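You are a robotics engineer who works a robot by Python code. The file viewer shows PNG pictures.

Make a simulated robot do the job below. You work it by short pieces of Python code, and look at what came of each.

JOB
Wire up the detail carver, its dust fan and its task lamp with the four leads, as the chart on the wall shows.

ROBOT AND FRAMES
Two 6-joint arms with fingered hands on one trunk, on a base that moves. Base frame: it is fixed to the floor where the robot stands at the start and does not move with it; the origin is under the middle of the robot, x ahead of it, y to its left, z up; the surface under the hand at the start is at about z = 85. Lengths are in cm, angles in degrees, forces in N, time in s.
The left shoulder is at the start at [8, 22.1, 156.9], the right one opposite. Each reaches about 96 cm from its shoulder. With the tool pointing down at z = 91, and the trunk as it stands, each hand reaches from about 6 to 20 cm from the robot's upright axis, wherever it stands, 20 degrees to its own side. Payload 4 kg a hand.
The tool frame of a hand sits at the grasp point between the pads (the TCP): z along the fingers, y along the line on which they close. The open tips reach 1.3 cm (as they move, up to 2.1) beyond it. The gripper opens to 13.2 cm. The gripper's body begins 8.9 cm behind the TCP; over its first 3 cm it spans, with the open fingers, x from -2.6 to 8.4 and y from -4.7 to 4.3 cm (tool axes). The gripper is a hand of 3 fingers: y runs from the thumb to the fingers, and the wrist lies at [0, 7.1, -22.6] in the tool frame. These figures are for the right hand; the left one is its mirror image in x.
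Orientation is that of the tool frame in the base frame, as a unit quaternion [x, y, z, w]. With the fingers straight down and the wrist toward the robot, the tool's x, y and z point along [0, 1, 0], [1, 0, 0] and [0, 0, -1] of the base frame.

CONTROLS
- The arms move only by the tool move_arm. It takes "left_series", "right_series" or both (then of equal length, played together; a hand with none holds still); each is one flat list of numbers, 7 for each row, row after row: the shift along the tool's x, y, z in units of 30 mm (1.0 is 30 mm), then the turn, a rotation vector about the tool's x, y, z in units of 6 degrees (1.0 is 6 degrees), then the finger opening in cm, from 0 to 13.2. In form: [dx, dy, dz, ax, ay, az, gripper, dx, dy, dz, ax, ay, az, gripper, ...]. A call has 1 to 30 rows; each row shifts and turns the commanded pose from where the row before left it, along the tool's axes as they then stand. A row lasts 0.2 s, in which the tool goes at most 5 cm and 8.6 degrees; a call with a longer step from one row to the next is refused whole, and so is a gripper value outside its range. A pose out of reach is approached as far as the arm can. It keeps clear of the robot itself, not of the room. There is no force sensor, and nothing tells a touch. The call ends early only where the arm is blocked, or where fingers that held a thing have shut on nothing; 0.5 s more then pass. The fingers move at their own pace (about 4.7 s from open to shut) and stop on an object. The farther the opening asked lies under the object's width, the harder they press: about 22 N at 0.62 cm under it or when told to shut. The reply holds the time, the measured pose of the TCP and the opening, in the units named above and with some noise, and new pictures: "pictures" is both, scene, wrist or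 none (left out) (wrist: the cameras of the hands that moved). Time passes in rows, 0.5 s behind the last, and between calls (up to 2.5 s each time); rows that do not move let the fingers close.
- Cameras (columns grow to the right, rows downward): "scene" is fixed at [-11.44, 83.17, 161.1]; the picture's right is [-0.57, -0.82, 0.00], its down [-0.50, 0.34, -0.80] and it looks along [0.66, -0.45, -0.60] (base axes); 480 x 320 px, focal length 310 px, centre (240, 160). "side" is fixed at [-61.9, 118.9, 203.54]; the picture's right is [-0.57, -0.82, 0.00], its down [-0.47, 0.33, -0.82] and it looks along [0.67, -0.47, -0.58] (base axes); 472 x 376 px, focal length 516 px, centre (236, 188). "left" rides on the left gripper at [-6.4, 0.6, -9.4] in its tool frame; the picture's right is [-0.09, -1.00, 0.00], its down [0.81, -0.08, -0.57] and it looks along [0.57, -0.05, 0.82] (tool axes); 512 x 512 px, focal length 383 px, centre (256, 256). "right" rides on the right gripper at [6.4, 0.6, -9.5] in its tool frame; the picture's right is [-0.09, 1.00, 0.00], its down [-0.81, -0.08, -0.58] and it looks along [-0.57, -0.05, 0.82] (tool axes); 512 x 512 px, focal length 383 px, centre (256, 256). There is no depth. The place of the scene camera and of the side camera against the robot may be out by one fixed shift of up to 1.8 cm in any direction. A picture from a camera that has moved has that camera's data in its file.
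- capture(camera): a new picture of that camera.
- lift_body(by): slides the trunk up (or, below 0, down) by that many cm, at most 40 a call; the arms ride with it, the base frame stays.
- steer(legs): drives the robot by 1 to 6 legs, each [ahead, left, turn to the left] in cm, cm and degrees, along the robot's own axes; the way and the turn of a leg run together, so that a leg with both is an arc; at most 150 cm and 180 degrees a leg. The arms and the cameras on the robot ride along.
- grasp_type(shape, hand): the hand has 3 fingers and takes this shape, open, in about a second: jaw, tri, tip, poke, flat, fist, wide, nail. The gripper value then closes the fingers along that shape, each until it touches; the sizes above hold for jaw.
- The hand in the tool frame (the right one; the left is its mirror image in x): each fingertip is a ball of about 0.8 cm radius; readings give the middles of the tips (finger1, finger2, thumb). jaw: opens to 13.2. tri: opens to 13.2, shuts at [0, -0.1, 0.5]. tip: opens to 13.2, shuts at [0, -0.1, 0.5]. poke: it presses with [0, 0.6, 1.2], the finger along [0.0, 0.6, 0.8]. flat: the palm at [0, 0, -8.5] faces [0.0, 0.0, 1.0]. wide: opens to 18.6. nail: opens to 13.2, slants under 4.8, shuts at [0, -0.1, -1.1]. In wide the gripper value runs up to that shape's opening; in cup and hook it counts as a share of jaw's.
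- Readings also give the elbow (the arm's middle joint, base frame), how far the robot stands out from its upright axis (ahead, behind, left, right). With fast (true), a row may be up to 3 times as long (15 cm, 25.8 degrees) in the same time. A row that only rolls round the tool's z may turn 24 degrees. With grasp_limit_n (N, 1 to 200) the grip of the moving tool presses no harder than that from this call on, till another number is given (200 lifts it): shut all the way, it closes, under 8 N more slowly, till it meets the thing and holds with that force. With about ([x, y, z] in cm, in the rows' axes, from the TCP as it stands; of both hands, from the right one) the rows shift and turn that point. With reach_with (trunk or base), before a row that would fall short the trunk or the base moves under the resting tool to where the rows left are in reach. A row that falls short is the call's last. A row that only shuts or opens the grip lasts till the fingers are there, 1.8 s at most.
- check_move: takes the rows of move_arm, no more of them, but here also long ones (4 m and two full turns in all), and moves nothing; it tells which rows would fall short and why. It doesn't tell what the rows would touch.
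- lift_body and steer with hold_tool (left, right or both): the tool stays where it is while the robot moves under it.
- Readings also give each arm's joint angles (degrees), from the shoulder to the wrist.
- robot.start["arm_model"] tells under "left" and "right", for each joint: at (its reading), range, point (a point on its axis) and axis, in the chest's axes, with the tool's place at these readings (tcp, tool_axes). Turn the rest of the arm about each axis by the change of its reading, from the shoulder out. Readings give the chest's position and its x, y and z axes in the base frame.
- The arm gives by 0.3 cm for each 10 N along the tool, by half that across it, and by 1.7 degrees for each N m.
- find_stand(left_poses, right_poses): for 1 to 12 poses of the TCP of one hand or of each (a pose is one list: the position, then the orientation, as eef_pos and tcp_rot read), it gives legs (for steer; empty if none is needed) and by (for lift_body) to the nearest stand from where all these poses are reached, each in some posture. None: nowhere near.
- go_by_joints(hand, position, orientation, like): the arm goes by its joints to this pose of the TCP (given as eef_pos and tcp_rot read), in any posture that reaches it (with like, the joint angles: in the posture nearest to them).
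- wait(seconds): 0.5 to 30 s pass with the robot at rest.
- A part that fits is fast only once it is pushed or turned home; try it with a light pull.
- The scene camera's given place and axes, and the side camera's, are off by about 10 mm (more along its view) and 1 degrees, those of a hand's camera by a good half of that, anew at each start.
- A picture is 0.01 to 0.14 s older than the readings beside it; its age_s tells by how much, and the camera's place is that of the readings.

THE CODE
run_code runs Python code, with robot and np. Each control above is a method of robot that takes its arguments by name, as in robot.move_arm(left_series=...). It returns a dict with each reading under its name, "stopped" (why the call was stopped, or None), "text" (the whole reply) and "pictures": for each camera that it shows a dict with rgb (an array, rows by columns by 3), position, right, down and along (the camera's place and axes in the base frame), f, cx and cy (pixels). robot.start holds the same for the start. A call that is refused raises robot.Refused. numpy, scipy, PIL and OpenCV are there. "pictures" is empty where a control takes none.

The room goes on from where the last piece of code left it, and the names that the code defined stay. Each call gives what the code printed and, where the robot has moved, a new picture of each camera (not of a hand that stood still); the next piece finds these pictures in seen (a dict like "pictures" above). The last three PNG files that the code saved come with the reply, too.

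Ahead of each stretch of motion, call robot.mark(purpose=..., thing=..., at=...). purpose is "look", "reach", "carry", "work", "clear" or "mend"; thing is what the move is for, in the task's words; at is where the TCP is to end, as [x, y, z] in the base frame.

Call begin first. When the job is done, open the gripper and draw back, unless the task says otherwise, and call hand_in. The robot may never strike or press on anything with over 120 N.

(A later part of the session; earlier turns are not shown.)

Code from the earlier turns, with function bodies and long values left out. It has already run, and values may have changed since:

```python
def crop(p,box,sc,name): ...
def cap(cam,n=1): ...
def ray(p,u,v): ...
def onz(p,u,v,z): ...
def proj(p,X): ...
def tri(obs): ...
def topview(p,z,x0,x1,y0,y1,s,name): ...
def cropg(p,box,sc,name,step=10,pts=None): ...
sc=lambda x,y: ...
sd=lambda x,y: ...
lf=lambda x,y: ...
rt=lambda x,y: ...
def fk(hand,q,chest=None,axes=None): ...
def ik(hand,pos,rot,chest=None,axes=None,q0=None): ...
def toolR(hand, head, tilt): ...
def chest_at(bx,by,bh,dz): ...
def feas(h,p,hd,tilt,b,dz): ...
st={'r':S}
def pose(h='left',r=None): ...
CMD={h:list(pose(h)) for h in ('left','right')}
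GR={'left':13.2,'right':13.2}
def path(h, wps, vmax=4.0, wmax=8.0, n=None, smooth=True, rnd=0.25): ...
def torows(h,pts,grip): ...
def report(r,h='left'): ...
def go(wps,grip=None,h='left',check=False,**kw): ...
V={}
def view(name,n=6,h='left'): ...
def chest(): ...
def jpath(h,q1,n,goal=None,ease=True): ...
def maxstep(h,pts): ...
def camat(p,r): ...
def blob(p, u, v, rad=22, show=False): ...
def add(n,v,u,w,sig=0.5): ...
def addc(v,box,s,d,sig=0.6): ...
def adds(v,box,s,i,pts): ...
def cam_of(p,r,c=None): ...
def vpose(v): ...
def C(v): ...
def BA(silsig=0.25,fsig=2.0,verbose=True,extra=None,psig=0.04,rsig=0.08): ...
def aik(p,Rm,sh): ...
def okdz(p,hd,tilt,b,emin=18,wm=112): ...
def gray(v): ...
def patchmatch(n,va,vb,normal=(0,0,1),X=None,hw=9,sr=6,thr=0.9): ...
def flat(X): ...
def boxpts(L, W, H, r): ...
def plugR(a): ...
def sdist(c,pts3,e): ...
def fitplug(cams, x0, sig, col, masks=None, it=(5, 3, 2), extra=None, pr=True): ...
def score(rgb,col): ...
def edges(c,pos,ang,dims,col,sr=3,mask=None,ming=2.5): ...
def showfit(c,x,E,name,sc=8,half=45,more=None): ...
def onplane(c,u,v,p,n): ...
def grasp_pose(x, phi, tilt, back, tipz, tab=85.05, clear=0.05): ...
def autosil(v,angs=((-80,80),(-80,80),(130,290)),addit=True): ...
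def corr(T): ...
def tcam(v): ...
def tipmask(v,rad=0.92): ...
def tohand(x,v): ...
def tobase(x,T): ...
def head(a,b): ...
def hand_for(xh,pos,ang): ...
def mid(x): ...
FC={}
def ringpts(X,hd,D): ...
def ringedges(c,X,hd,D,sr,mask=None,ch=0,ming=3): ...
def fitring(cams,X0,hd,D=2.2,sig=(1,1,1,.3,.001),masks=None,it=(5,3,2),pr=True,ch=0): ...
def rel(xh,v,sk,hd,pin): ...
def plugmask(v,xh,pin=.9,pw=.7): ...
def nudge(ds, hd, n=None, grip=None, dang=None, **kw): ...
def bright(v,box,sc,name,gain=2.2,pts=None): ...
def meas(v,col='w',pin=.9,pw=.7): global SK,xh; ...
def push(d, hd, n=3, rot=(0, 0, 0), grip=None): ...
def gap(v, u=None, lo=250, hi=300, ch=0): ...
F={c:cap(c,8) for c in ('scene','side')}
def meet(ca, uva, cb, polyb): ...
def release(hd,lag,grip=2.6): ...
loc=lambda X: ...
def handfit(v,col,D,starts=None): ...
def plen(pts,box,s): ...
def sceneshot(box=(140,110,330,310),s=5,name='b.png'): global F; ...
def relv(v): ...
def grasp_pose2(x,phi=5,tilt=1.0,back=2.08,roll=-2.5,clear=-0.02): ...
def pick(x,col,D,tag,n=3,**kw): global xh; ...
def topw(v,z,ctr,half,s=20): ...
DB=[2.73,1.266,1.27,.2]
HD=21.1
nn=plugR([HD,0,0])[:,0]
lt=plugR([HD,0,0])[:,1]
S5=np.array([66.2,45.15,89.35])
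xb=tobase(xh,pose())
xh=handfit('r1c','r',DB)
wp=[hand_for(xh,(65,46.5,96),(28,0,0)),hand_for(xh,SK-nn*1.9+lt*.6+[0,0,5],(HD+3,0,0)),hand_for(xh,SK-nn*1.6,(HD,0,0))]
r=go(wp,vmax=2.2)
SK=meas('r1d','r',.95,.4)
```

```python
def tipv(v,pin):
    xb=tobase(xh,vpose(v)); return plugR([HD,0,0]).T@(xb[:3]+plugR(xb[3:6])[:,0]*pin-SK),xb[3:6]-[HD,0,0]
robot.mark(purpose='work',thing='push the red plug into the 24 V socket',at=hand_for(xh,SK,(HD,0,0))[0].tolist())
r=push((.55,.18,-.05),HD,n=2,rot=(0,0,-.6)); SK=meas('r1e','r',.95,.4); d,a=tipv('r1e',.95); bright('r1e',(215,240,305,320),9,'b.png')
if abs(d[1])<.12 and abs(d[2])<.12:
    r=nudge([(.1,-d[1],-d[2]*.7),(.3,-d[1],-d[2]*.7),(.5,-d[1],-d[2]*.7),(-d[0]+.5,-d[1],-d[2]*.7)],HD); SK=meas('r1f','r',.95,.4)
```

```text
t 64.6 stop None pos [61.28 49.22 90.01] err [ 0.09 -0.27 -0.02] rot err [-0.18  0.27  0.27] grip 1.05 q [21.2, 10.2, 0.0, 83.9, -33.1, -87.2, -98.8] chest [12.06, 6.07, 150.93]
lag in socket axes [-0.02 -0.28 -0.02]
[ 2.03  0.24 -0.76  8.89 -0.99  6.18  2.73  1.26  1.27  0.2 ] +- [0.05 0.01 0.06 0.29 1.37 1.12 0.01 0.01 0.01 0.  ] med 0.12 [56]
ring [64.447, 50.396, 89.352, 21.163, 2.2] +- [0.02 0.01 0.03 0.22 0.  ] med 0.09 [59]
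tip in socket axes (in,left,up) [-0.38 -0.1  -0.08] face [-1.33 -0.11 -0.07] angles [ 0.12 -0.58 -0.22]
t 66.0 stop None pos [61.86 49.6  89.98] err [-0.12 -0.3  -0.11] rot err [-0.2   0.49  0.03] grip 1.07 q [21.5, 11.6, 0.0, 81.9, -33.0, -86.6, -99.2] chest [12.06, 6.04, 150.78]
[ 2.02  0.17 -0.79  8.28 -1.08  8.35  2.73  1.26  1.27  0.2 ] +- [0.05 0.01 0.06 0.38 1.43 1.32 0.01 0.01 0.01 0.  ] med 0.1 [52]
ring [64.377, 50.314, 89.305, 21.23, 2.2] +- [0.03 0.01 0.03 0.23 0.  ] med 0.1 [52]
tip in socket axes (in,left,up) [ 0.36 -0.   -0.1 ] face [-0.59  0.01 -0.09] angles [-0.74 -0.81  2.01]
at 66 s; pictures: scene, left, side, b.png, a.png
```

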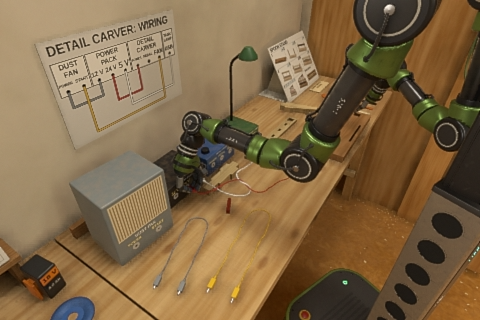

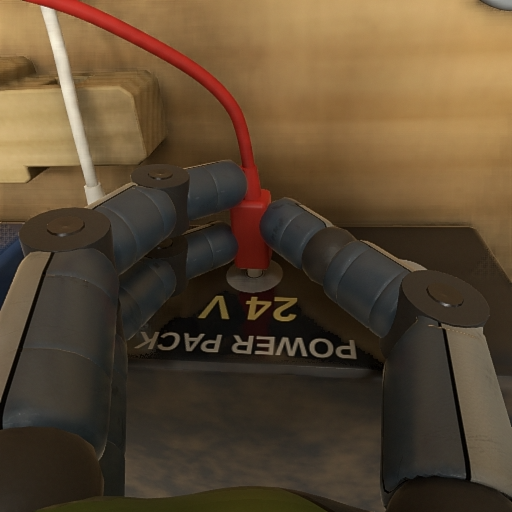

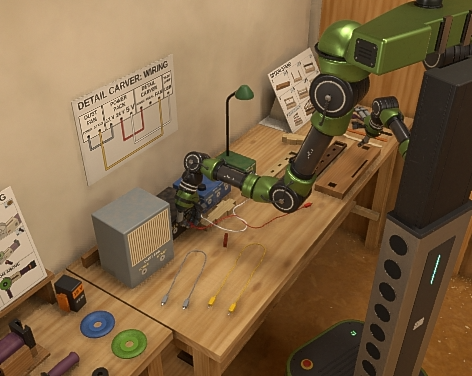

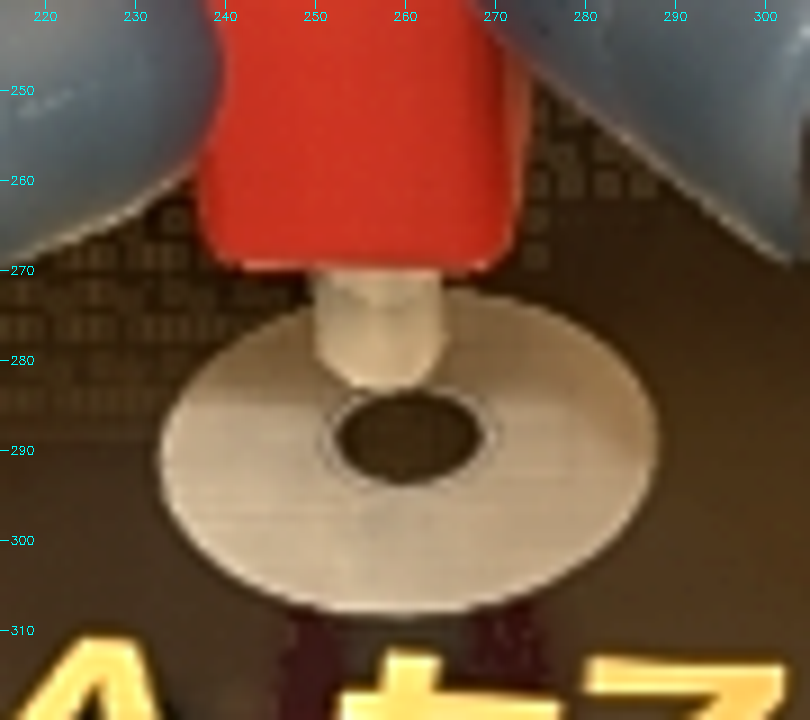

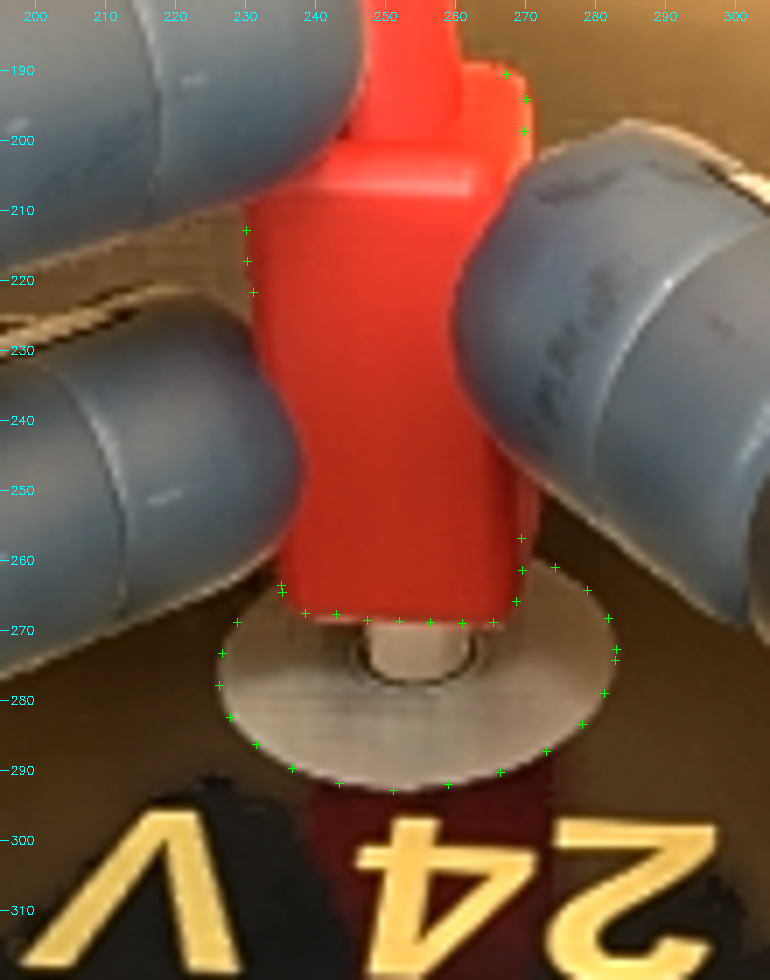

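```python
r=push((1.3,0,0.0),HD,n=5); SK=meas('r1g','r',.05,.3); gap('r1g')
```

```text
t 67.3 stop None pos [62.58 49.77 89.97] err [-0.61 -0.6  -0.12] rot err [-0.46  0.78 -0.44] grip 1.11 q [21.6, 13.3, 0.0, 79.4, -32.8, -86.0, -99.4] chest [11.82, 5.76, 150.75]
lag in socket axes [-0.79 -0.34 -0.12]
[ 1.96  0.14 -0.79  9.33 -0.98  9.92  2.73  1.26  1.27  0.2 ] +- [0.05 0.02 0.06 0.48 1.45 1.49 0.01 0.01 0.01 0.  ] med 0.11 [49]
ring [64.523, 50.201, 89.256, 21.114, 2.2] +- [0.15 0.02 0.18 0.3  0.  ] med 0.09 [26]
tip in socket axes (in,left,up) [ 0.04  0.03 -0.06] face [-0.01  0.03 -0.06] angles [-0.16 -1.19  3.44]
r1g [(np.float64(266.15), np.float64(3.6)), (np.float64(268.8), np.float64(4.5)), (np.float64(273.45), np.float64(-2.1)), (np.float64(276.05), np.float64(-2.2)), (np.float64(278.35), np.float64(17.9)), (np.float64(282.35), np.float64(-17.1)), (np.float64(286.95), np.float64(-14.4)), (np.float64(290.1), np.float64(12.9)), (np.float64(297.1), np.float64(-8.0))]
at 67 s; pictures: scene, left, side, a.png
```

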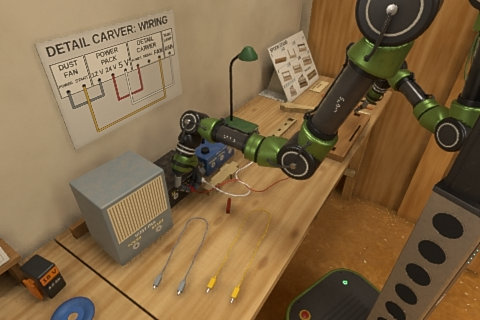

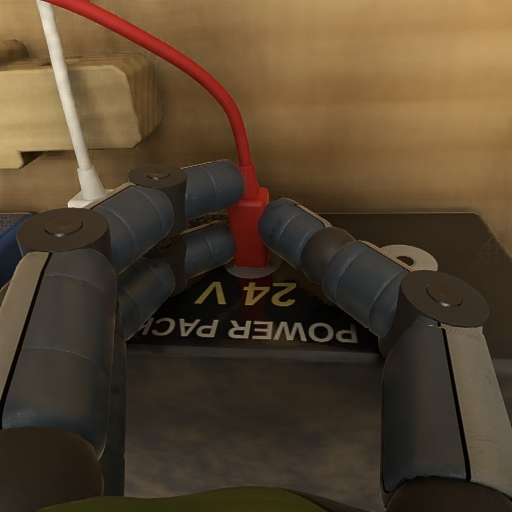

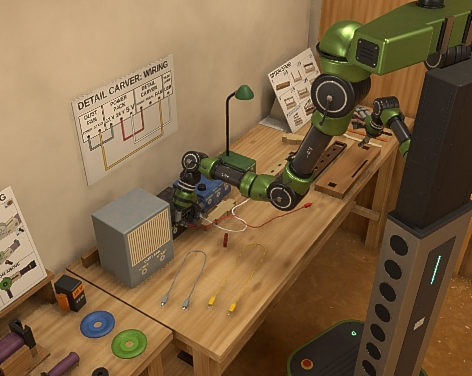

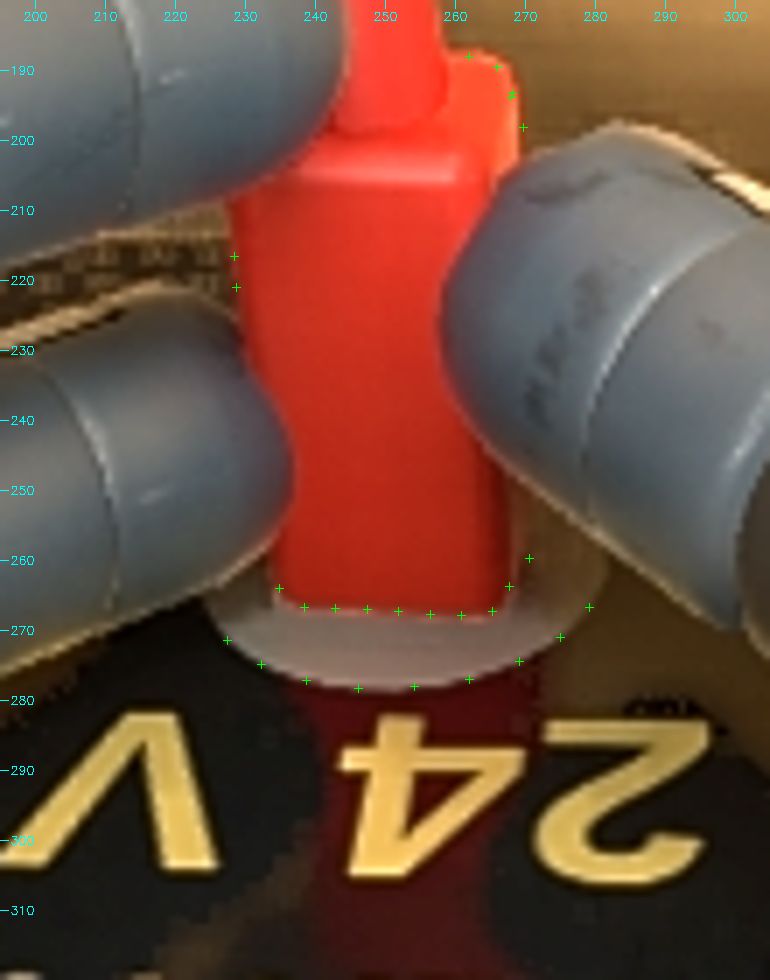

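```python
def gap2(v,col):
    from scipy.ndimage import gaussian_filter1d
    uv=proj(tcam(v),xh[:3]+plugR(xh[3:6])@[-.06,0,xh[8]/2-.06]); u=int(uv[0]); lo=int(uv[1])-6
    def edge(img,a,b):
        g=img[lo:lo+30,u-5:u+5].astype(float).mean(1); gs=np.interp(np.arange(0,29,.05),np.arange(30),g); d=-gaussian_filter1d(gs,14,order=1)
        return lo+.5+(a*20+d[a*20:b*20].argmax())*.05
    e1=edge(score(V[v]['rgb'],col),2,10); e2=edge(V[v]['rgb'][...,1],12,21); print(v,'plug edge %.2f ring top %.2f gap px %.2f'%(e1,e2,e2-e1)); return e2-e1
gap2('r1g','r')
r=push((.2,0,0.03),HD,n=1); SK=meas('r1h','r',.05,.3); gap2('r1h','r');
```

```text
r1g plug edge 267.35 ring top 278.50 gap px 11.15
t 68.1 stop None pos [62.6  49.8  89.97] err [-0.78 -0.64 -0.15] rot err [-0.58  0.78 -0.22] grip 1.11 q [21.6, 13.6, 0.0, 79.0, -32.9, -86.2, -99.4] chest [11.77, 5.74, 150.75]
lag in socket axes [-0.96 -0.32 -0.15]
[ 1.94  0.08 -0.79  8.85 -1.17  9.19  2.73  1.26  1.27  0.2 ] +- [0.05 0.02 0.06 0.53 1.45 1.54 0.01 0.01 0.01 0.  ] med 0.11 [46]
ring [64.58, 50.213, 89.19, 21.113, 2.2] +- [0.14 0.02 0.16 0.3  0.  ] med 0.09 [25]
tip in socket axes (in,left,up) [-0.02  0.01  0.01] face [-0.07  0.01  0.02] angles [-0.44 -1.36  2.6 ]
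r1h plug edge 266.85 ring top 278.10 gap px 11.25
at 68 s; pictures: scene, side, a.png
```

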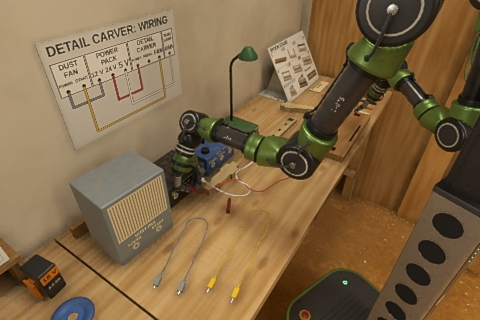

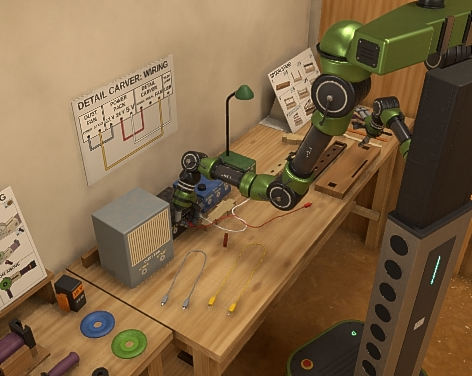

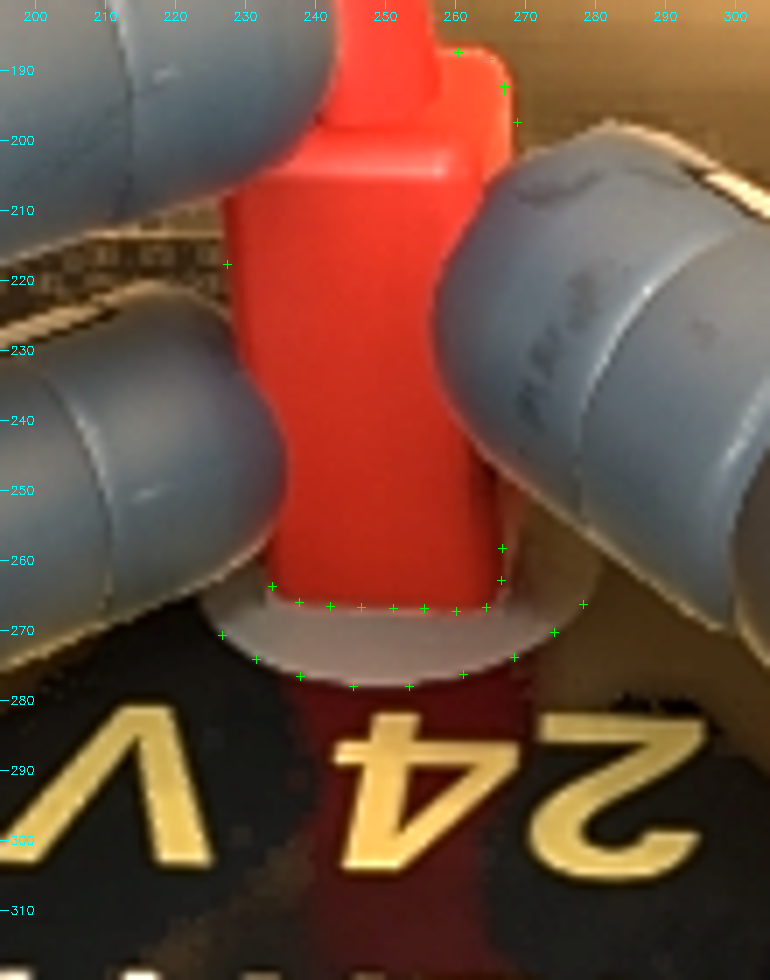

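```python
robot.mark(purpose='work',thing='light pull on the red plug in 24 V',at=pose()[0].tolist())
r=push((-1.35,-.03,0),HD,n=3); SK=meas('r1i','r',.05,.3); g=gap2('r1i','r')
if g<12.3:
    r=release(HD,.25); SK=meas('r1j','r',.05,.3); gap2('r1j','r')
sceneshot((170,115,325,235),6.5); cropg(F['side'],(175,150,320,270),7,'c.png')
```

```text
t 68.9 stop None pos [62.41 49.72 89.94] err [ 0.28 -0.21 -0.18] rot err [-0.17  0.15  0.05] grip 1.1 q [21.6, 12.2, 0.0, 81.3, -33.0, -86.3, -99.0] chest [12.24, 6.09, 150.83]
lag in socket axes [ 0.19 -0.29 -0.18]
[ 2.05  0.13 -0.84  9.   -0.85  9.66  2.73  1.26  1.27  0.2 ] +- [0.05 0.02 0.06 0.44 1.43 1.41 0.01 0.01 0.01 0.  ] med 0.09 [48]
ring [64.478, 50.192, 89.158, 21.118, 2.2] +- [0.11 0.02 0.13 0.29 0.  ] med 0.1 [27]
tip in socket axes (in,left,up) [ 0.01  0.02 -0.02] face [-0.04  0.02 -0.01] angles [ 0.02 -0.33  3.22]
r1i plug edge 268.40 ring top 279.95 gap px 11.55
t 70.0 stop None pos [62.65 50.16 90.16] err [0.29 0.14 0.04] rot err [-0.13 -0.19  0.18] grip 2.69 q [21.6, 12.4, 0.0, 81.2, -33.0, -86.1, -98.9] chest [12.2, 6.09, 150.83]
[ 1.83  0.02 -0.93  9.41 -0.3  11.16  2.73  1.26  1.27  0.2 ] +- [0.05 0.01 0.06 0.21 1.09 0.78 0.01 0.01 0.01 0.  ] med 0.13 [129]
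ring [64.477, 50.462, 89.354, 21.164, 2.2] +- [0.02 0.   0.03 0.22 0.  ] med 0.07 [50]
tip in socket axes (in,left,up) [ 0.06  0.02 -0.06] face [ 0.01  0.01 -0.06] angles [0.62 0.5  4.63]
r1j plug edge 261.85 ring top 273.10 gap px 11.25
at 70 s; pictures: scene, left, side, a.png, b.png, c.png
```

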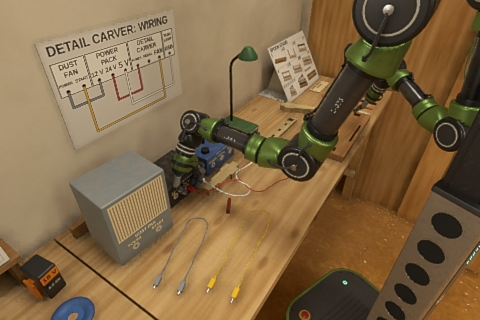

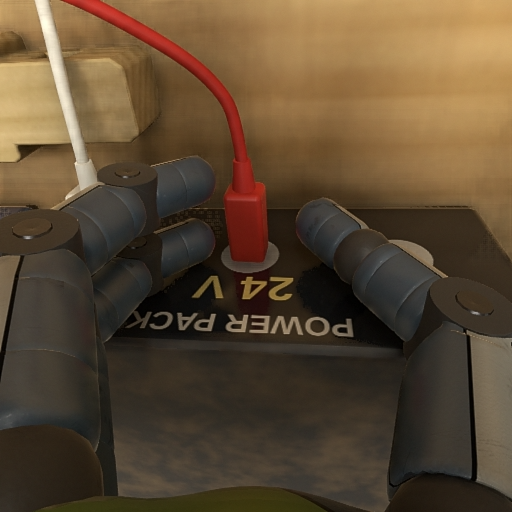

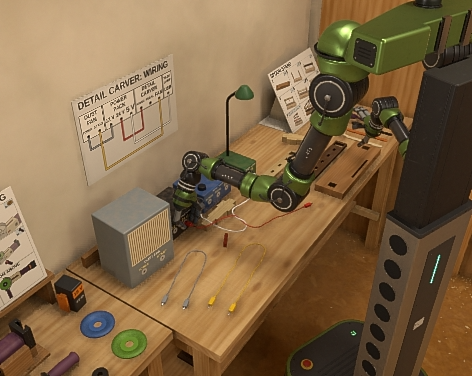

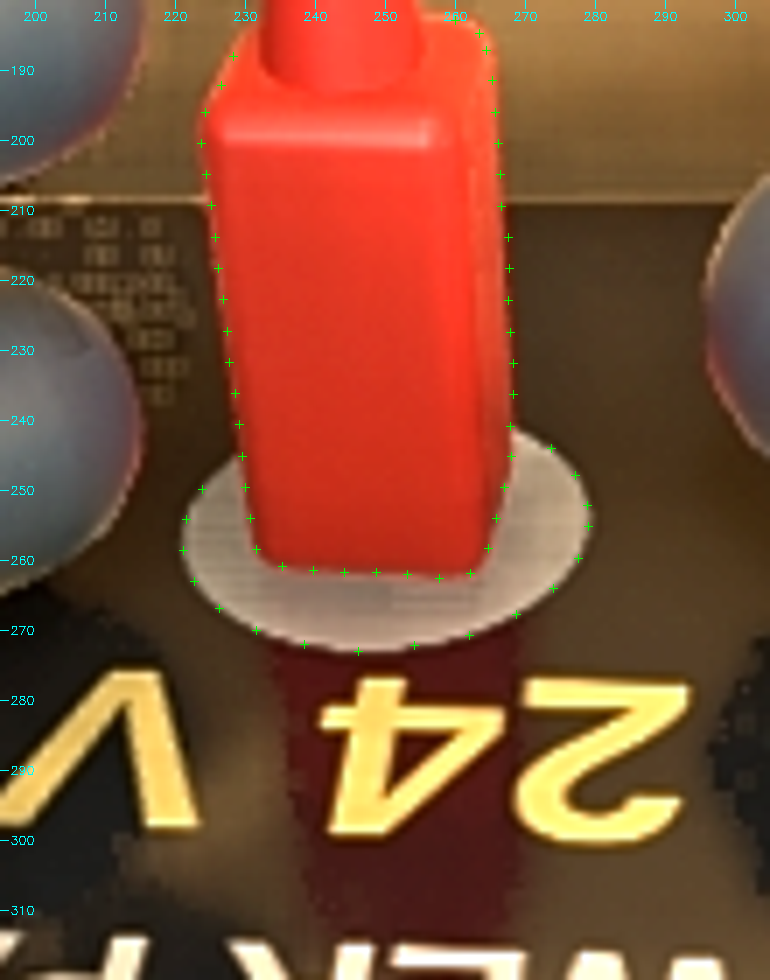

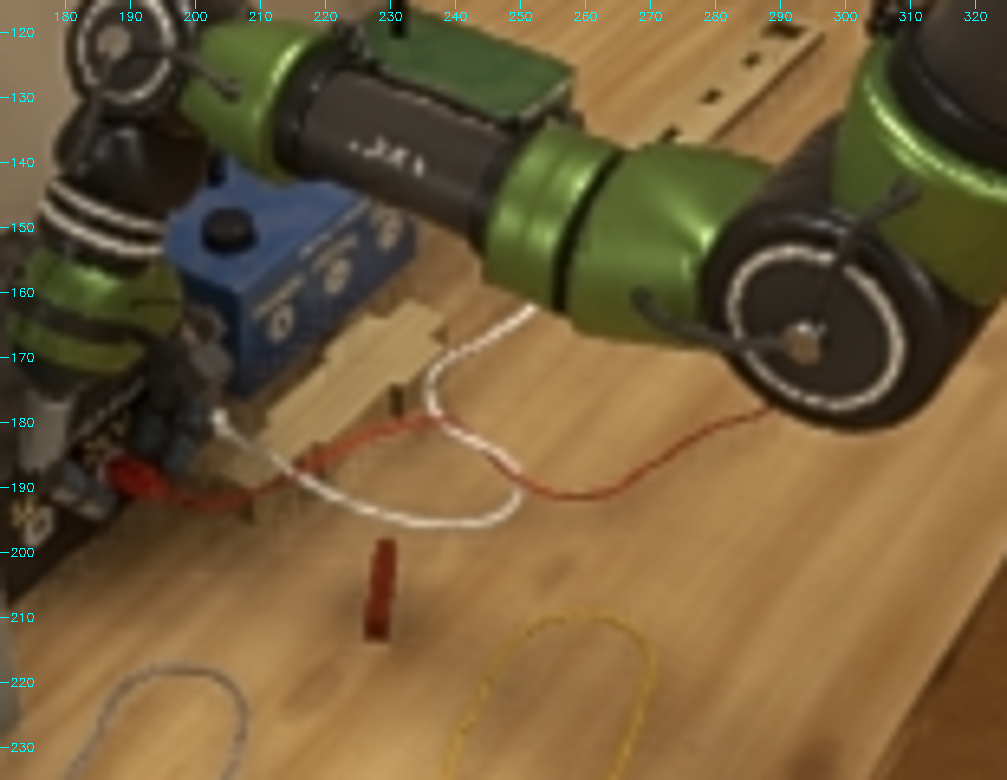

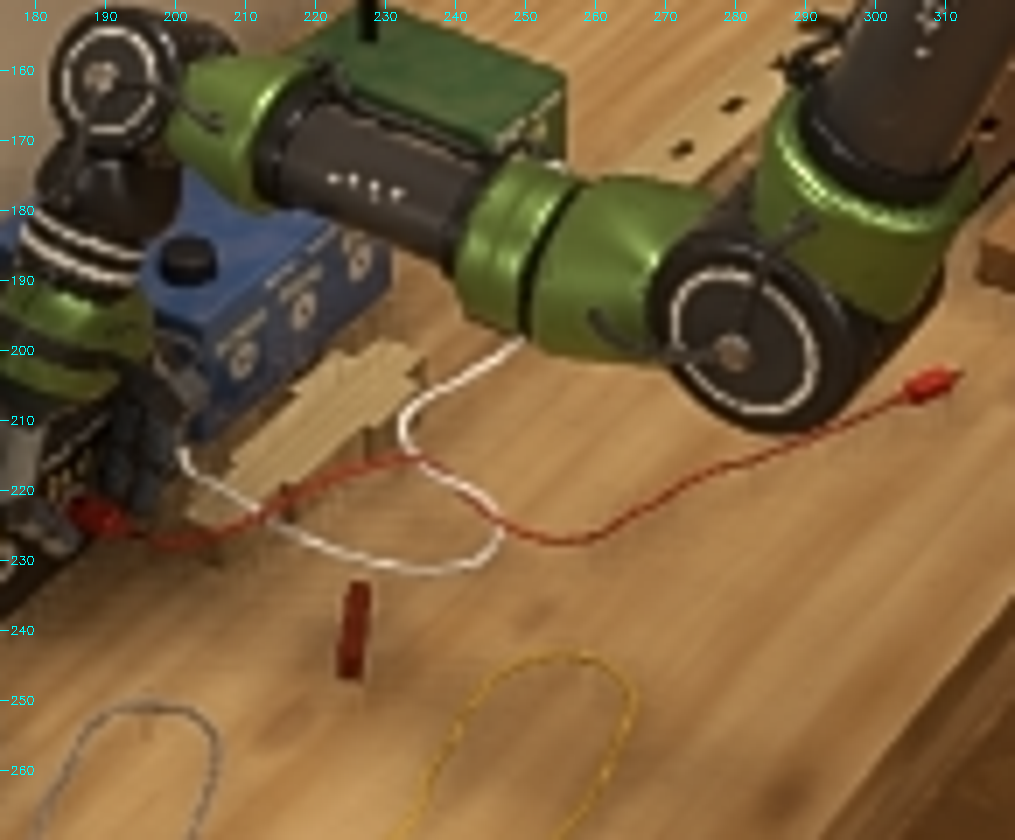

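```python
S24=SK.copy()
a,b=onz(FC['side'],175+948/7,150+378/7,85.7),onz(FC['side'],175+895/7,150+399/7,85.7); hd=np.degrees(np.arctan2(*(a-b)[1::-1])); print(a,b,hd)
xr2=np.array([*a,hd,0,0,*DB]); G=grasp_pose2(xr2); f=plugR([hd,0,0])
print(feas('left',G[0],hd-5,1,(12,6,0),-6))
robot.mark(purpose='reach',thing='red lead, second plug',at=G[0].tolist())
p0,r0=CMD['left']
wp=[(p0+[-.3,-.1,3.4],r0),((56,29,96),toolR('left',-40,1)),(G[0]-f[:,0]*0.8+[0,0,2.8],G[1])]
pts=path('left',wp); ck=robot.check_move(left_series=torows('left',pts,2.6))['text']; print(ck)
if ck.startswith('every'):
    r=go(wp,grip=2.6); view('r2')
    xr2,E=fitplug([C('r2')],xr2,[.8,.8,.05,10,.5,.5,.01,.01,.01,.005],'r',it=(12,8,5,3,2),masks=[tipmask('r2')]); showfit(C('r2'),xr2,E[0],'a.png',7,60)
```

```text
[50.07  3.58 85.7 ] [50.33  7.16 85.7 ] -94.07170992761911
(array([ -42.2 ,  -10.08,    0.  ,   98.65,  -24.13,  -55.73, -138.67]), np.float64(3.193464385466478e-14))
every row is in reach
left fingertips at the last pose, as now bent (base frame): [[48.4, 7.9, 88.7], [48.1, 5.6, 88.8], [52.6, 6.0, 88.7]]
t 73.9 stop None pos [50.35  6.48 89.51] err [0.05 0.02 0.4 ] rot err [-0.04 -0.06 -0.12] grip 2.68 q [-39.8, -9.9, 0.0, 104.6, -19.5, -62.2, -144.9] chest [12.03, 6.01, 150.83]
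[ 50.28   3.27  85.72 -93.47  -0.03   0.06   2.73   1.27   1.27   0.2 ] +- [0.01 0.03 0.04 0.23 0.49 0.42 0.01 0.01 0.01 0.  ] med 0.03 [106]
at 74 s; pictures: scene, left, side, a.png
```

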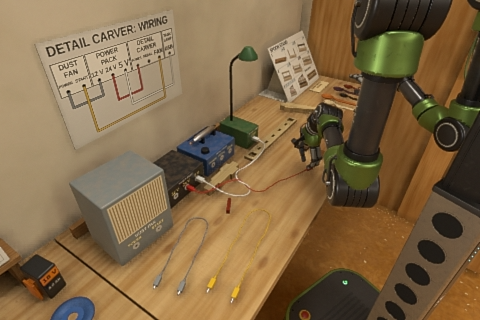

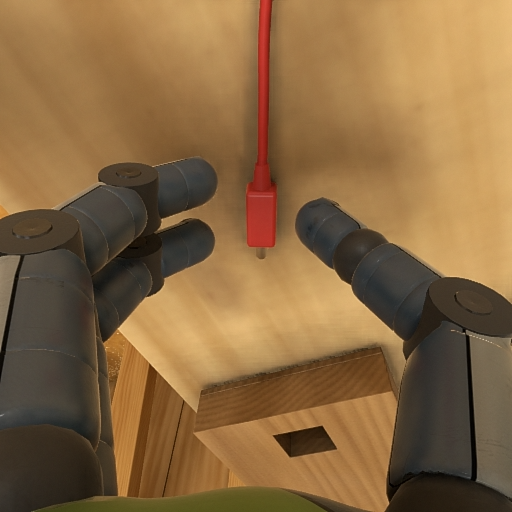

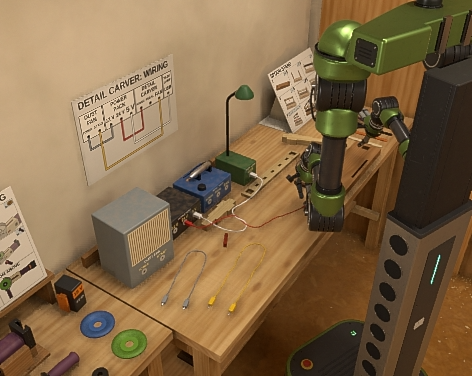

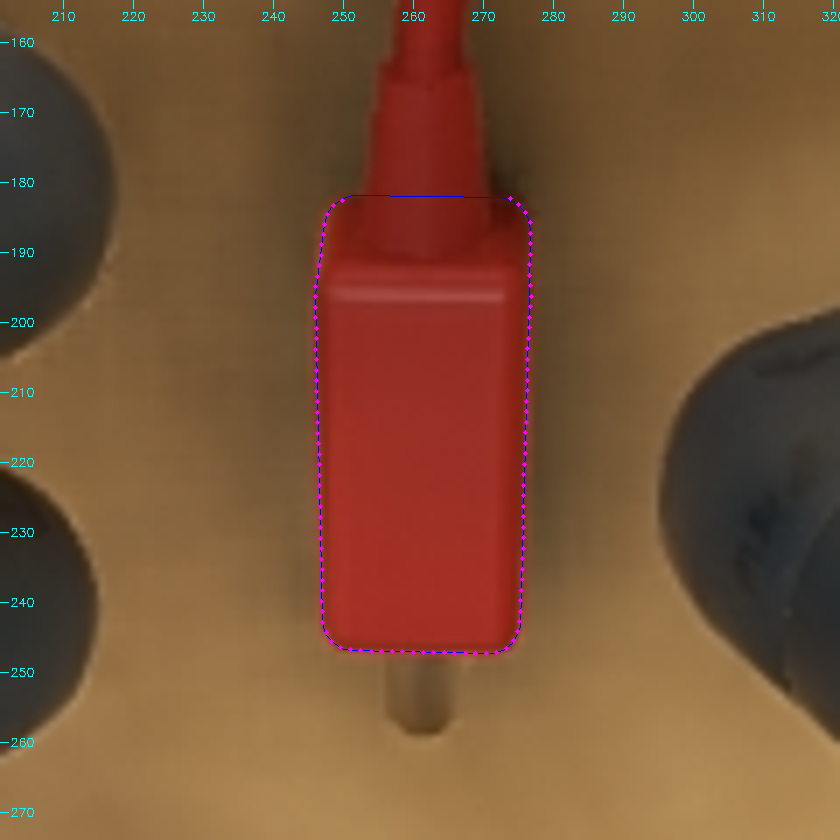

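```python
y=pick(xr2,'r',DB,'r2',back=2.15,phi=6)
if GR['left']==0 and 0.7<st['r']['left_grip_width']<1.4 and abs(xh[2]+.8)<.25:
    HD=21.2; nn=plugR([HD,0,0])[:,0]; lt=plugR([HD,0,0])[:,1]; SK=np.array([69.55,36.45,89.35])
    xb=tobase(xh,pose())
    wp=[hand_for(xh,xb[:3]+[1,.8,4],(xb[3]+8,0,xb[5])),hand_for(xh,(61,11,95),(-45,0,2)),hand_for(xh,(67,23,96),(-5,0,-2)),hand_for(xh,SK-nn*1.9-lt*1.5+[0,0,3.5],(HD-2,0,0)),hand_for(xh,SK-nn*1.5,(HD,0,0))]
    ck=robot.check_move(left_series=torows('left',path('left',wp,vmax=3),0))['text']; print(ck)
    if ck.startswith('every'):
        robot.mark(purpose='carry',thing='red lead to the detail carver POWER socket',at=hand_for(xh,SK,(HD,0,0))[0].tolist())
        r=go(wp,vmax=3); SK=meas('r2d','r',.95,.4); sceneshot((170,115,325,235),6.5)
```

```text
t 75.0 stop None pos [50.4   5.45 86.59] err [0.02 0.05 0.67] rot err [ 0.08 -0.47 -0.16] grip 2.16 q [-41.1, -8.4, 0.0, 98.0, -21.4, -57.7, -141.8] chest [12.04, 6.05, 150.85]
[ 2.22  0.16 -0.81  5.85 -0.83  2.42  2.73  1.26  1.27  0.2 ] +- [0.04 0.01 0.06 0.2  0.49 0.41 0.01 0.01 0.01 0.  ] med 0.1 [126]
[[-3.6  -1.58  0.3 ]
 [-1.22 -1.93  0.41]
 [-2.12  1.8   0.34]]
t 76.4 stop None pos [50.64  5.33 86.39] err [ 0.26 -0.07  0.47] rot err [-0.07 -0.3  -0.16] grip 0.97 q [-41.0, -8.3, 0.0, 97.9, -21.1, -57.5, -141.9] chest [12.04, 6.06, 150.73]
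[[-1.15, 0.87, 0.39], [1.16, 0.99, 0.49], [-0.03, -1.13, 0.26]]
in hand [ 2.09  0.33 -0.73  6.59 -1.24  3.95  2.73  1.26  1.27  0.2 ] score 40.0 tips [[-3.37, -0.8, 0.33], [-1.09, -1.18, 0.3], [-2.03, 1.07, 0.36]]
every row is in reach
left fingertips at the last pose, as now bent (base frame): [[65.3, 33.9, 89.7], [67.7, 34.4, 89.6], [66.0, 36.2, 89.7]]
t 81.8 stop None pos [66.15 34.89 90.07] err [-0.03 -0.21  0.03] rot err [-0.37  0.05  0.18] grip 0.93 q [1.4, 13.9, 0.0, 78.7, -35.6, -98.5, -79.9] chest [12.15, 6.06, 150.89]
[ 2.06  0.38 -0.69  9.42 -0.37 12.29  2.73  1.26  1.27  0.2 ] +- [0.06 0.01 0.07 0.57 1.43 1.46 0.01 0.01 0.01 0.  ] med 0.12 [43]
ring [69.497, 36.434, 89.421, 21.18, 2.2] +- [0.02 0.01 0.03 0.22 0.  ] med 0.09 [61]
tip in socket axes (in,left,up) [-0.63 -0.08  0.  ] face [-1.57 -0.13 -0.01] angles [3.05 0.47 7.96]
at 85 s; pictures: scene, left, side, a.png, b.png
```

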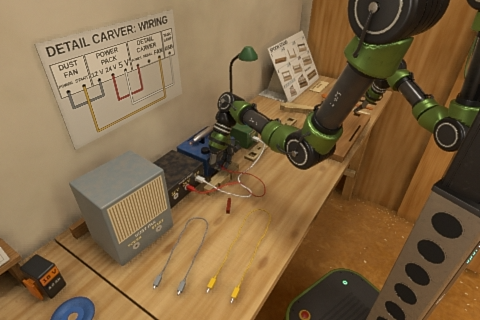

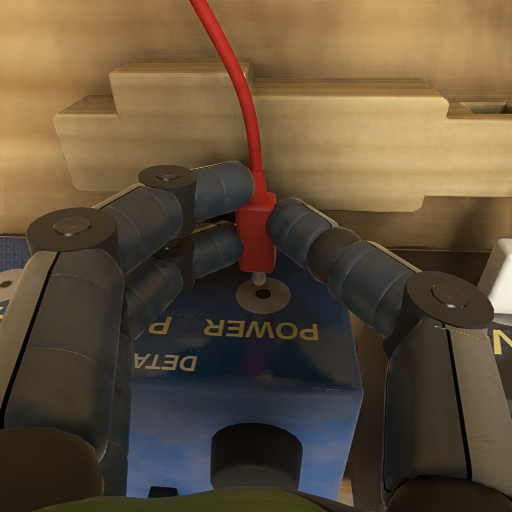

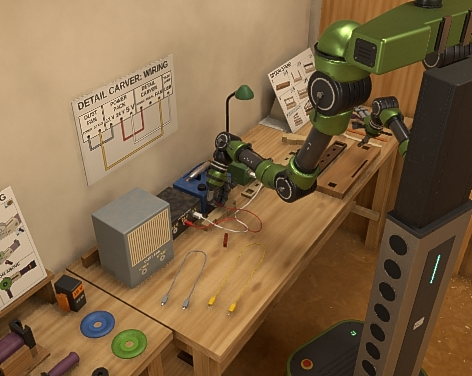

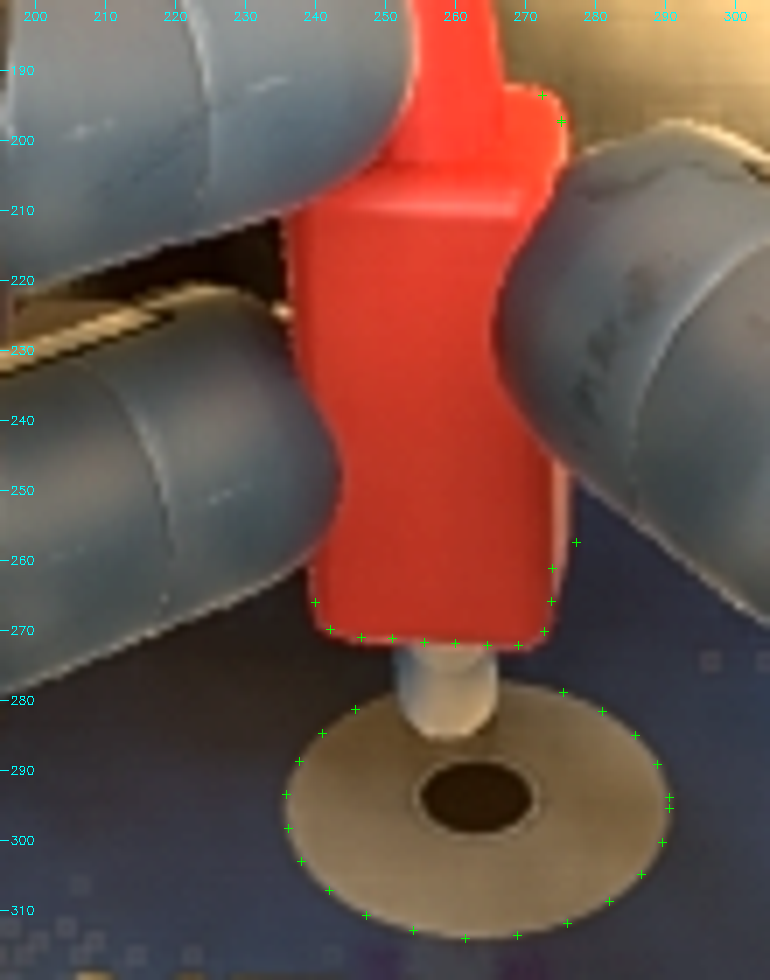

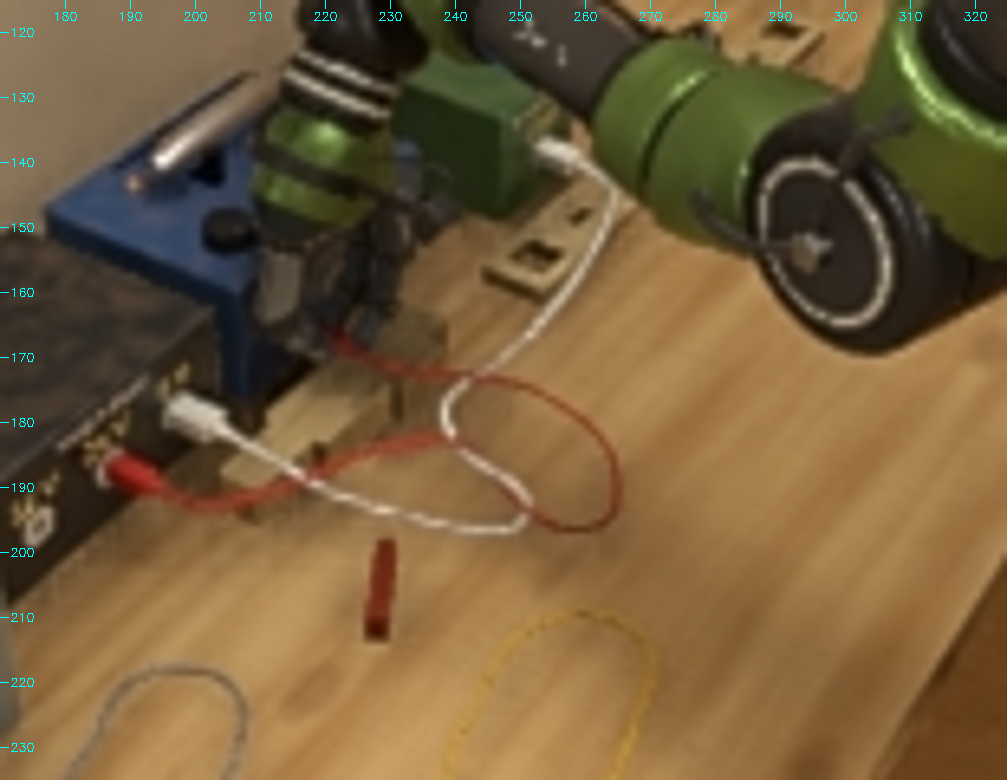

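```python
def start_in(tag,col,pin,pw,d,yaw,zb=-.06):
    global SK
    r=push((-d[0]-.3,-d[1]+pin*np.radians(yaw),-(d[2]-zb)),HD,n=2,rot=(0,0,-yaw)); SK=meas(tag+'e',col,pin,pw); d,a=tipv(tag+'e',pin); bright(tag+'e',(215,240,305,320),9,'b.png',1.6)
    if abs(d[1])<.13 and abs(d[2]-zb)<.13:
        dz=-(d[2]-zb)*.7
        r=nudge([(.08,-d[1],dz),(.28,-d[1],dz),(.5,-d[1],dz),(-d[0]+.55,-d[1],dz)],HD); SK=meas(tag+'f',col,pin,pw)
    else: print('NOT STARTED')
xh=handfit('r2d','r',DB); d,a=tipv('r2d',.95); print(d,a)
robot.mark(purpose='work',thing='push the red plug into the carver POWER socket',at=hand_for(xh,SK,(HD,0,0))[0].tolist())
start_in('r2','r',.95,.4,np.array([-.63,-.09,0]),2.0)
```

```text
in hand [ 2.1   0.31 -0.73  6.26 -1.01  3.75  2.73  1.26  1.27  0.2 ] score 33.7 tips [[-3.37, -0.8, 0.34], [-1.08, -1.17, 0.3], [-2.04, 1.08, 0.37]]
[-0.59 -0.21 -0.05] [-0.14  0.08 -0.52]
t 85.7 stop None pos [66.44 35.2  89.98] err [ 0.03 -0.21 -0.  ] rot err [ 0.03 -0.08 -0.  ] grip 0.93 q [1.6, 13.8, 0.0, 78.6, -36.1, -97.0, -81.5] chest [12.15, 6.06, 150.89]
lag in socket axes [-0.05 -0.2  -0.  ]
[ 2.08  0.37 -0.71  9.02 -0.5  10.99  2.73  1.26  1.27  0.2 ] +- [0.06 0.01 0.07 0.59 1.45 1.42 0.01 0.01 0.01 0.  ] med 0.14 [45]
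ring [69.575, 36.389, 89.376, 21.095, 2.2] +- [0.02 0.01 0.03 0.22 0.  ] med 0.08 [58]
tip in socket axes (in,left,up) [-0.28  0.05 -0.05] face [-1.23  0.04 -0.06] angles [0.47 0.66 6.99]
t 88.3 stop None pos [66.94 35.51 89.87] err [-0.26 -0.15 -0.11] rot err [ 0.02  0.03 -0.01] grip 0.93 q [2.0, 15.1, 0.0, 76.7, -36.1, -96.4, -81.6] chest [12.03, 5.89, 150.8]
[ 2.08  0.34 -0.79  7.2  -1.31 12.13  2.73  1.26  1.27  0.2 ] +- [0.05 0.01 0.07 0.33 1.33 1.15 0.01 0.01 0.01 0.  ] med 0.23 [54]
ring [69.496, 36.433, 89.281, 21.144, 2.2] +- [0.03 0.01 0.03 0.23 0.  ] med 0.1 [52]
tip in socket axes (in,left,up) [ 0.36  0.01 -0.16] face [-0.59  0.04 -0.16] angles [-1.4  -0.13  8.19]
at 88 s; pictures: scene, left, side, b.png, a.png
```

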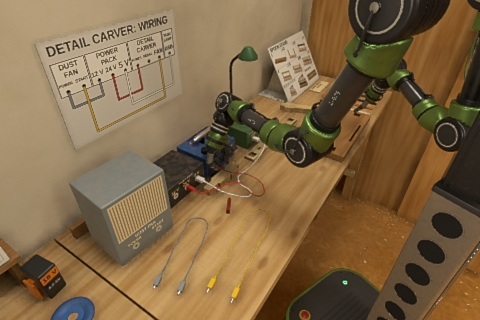

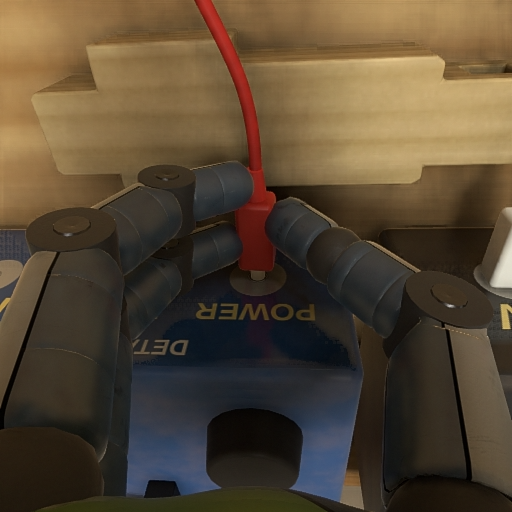

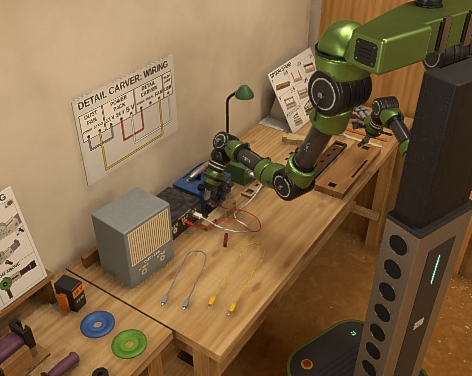

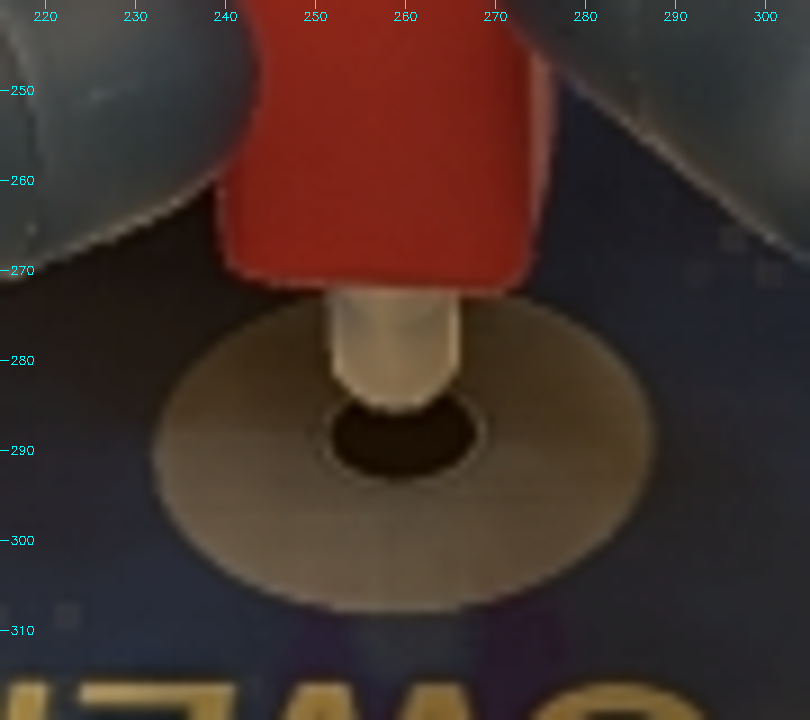

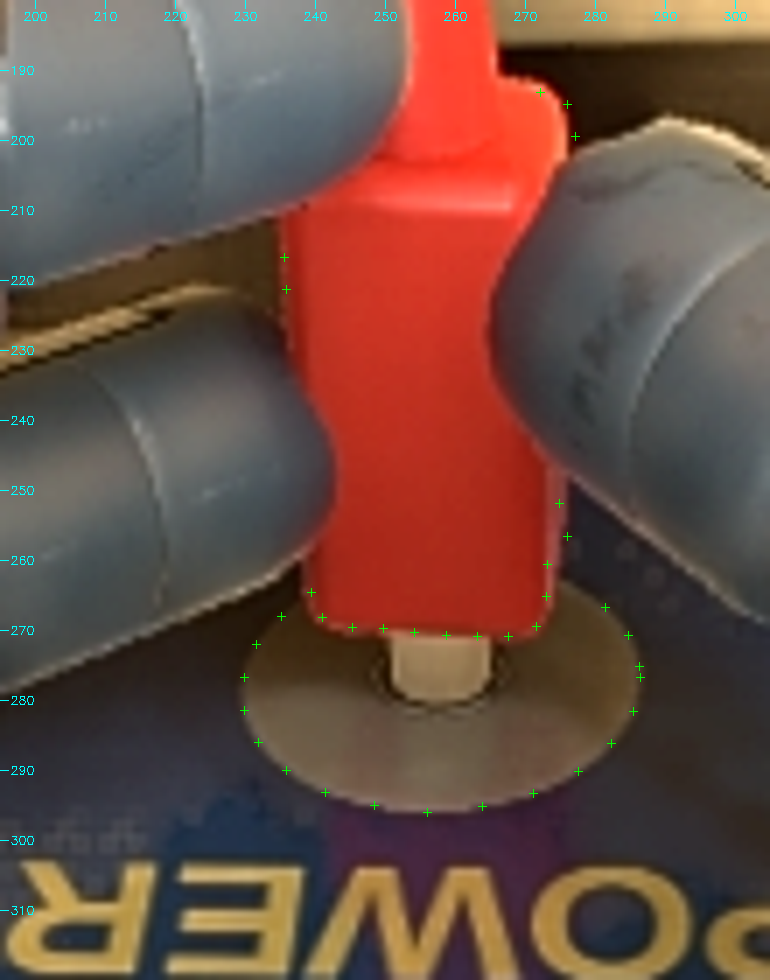

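```python
def finish(tag,col,dist,what,gmax=12.0,pull=1.15):
    global SK
    r=push((dist,0,0.02),HD,n=5); SK=meas(tag+'g',col,.05,.3); g0=gap2(tag+'g',col)
    if g0>gmax: print('NOT HOME'); return
    robot.mark(purpose='work',thing='light pull on '+what,at=pose()[0].tolist())
    r=push((-pull,0,0),HD,n=3); SK=meas(tag+'i',col,.05,.3); g=gap2(tag+'i',col)
    if g>g0+1.0: print('MOVED OUT'); return
    r=release(HD,.22); SK=meas(tag+'j',col,.05,.3); gap2(tag+'j',col)
finish('r2','r',1.38,'the red plug in carver POWER')
sceneshot((120,150,290,315),6); cropg(F['side'],(125,190,290,325),6,'c.png')
```

```text
t 89.6 stop None pos [67.75 35.75 89.9 ] err [-0.74 -0.41 -0.1 ] rot err [-0.06  0.71 -0.03] grip 0.93 q [2.3, 17.1, 0.0, 73.7, -36.0, -95.8, -81.6] chest [11.76, 5.95, 150.93]
lag in socket axes [-0.84 -0.12 -0.1 ]
[ 2.03  0.29 -0.77  7.8  -1.24 11.79  2.73  1.27  1.27  0.2 ] +- [0.05 0.02 0.07 0.48 1.45 1.64 0.01 0.01 0.01 0.  ] med 0.27 [49]
ring [69.565, 36.407, 89.378, 21.193, 2.2] +- [0.11 0.03 0.14 0.29 0.  ] med 0.1 [28]
tip in socket axes (in,left,up) [ 0.17 -0.02 -0.23] face [ 0.12 -0.02 -0.23] angles [-0.82 -0.77  8.01]
r2g plug edge 269.40 ring top 281.05 gap px 11.65
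t 90.4 stop None pos [67.63 35.67 89.89] err [ 0.21 -0.08 -0.11] rot err [ 0.03 -0.08  0.11] grip 0.93 q [2.1, 15.7, 0.0, 76.0, -36.2, -96.1, -81.4] chest [12.21, 5.99, 150.89]
lag in socket axes [ 0.17 -0.15 -0.11]
[ 2.14  0.36 -0.82  8.67 -0.32 14.1   2.73  1.27  1.27  0.2 ] +- [0.05 0.01 0.07 0.37 1.32 1.32 0.01 0.01 0.01 0.  ] med 0.32 [50]
ring [69.55, 36.376, 89.327, 21.169, 2.2] +- [0.09 0.02 0.1  0.29 0.  ] med 0.1 [29]
tip in socket axes (in,left,up) [ 0.19  0.03 -0.21] face [ 0.14  0.03 -0.21] angles [ 0.24  0.86 10.1 ]
r2i plug edge 270.75 ring top 282.30 gap px 11.55
t 91.6 stop None pos [67.49 35.73 89.85] err [-0.13 -0.1  -0.15] rot err [ 0.03 -0.08 -0.  ] grip 2.79 q [2.1, 15.7, 0.0, 76.0, -36.1, -96.1, -81.5] chest [12.1, 6.05, 150.94]
[ 2.1   0.33 -0.68  7.52 -1.71  9.69  2.73  1.27  1.27  0.2 ] +- [0.05 0.01 0.07 0.22 1.1  0.66 0.01 0.01 0.01 0.  ] med 0.2 [125]
ring [69.511, 36.476, 89.27, 21.077, 2.2] +- [0.03 0.01 0.03 0.23 0.  ] med 0.09 [50]
tip in socket axes (in,left,up) [ 0.03 -0.   -0.05] face [-0.02 -0.   -0.05] angles [-1.11 -0.44  5.72]
r2j plug edge 272.75 ring top 284.25 gap px 11.50
at 92 s; pictures: scene, left, side, a.png, b.png, c.png
```

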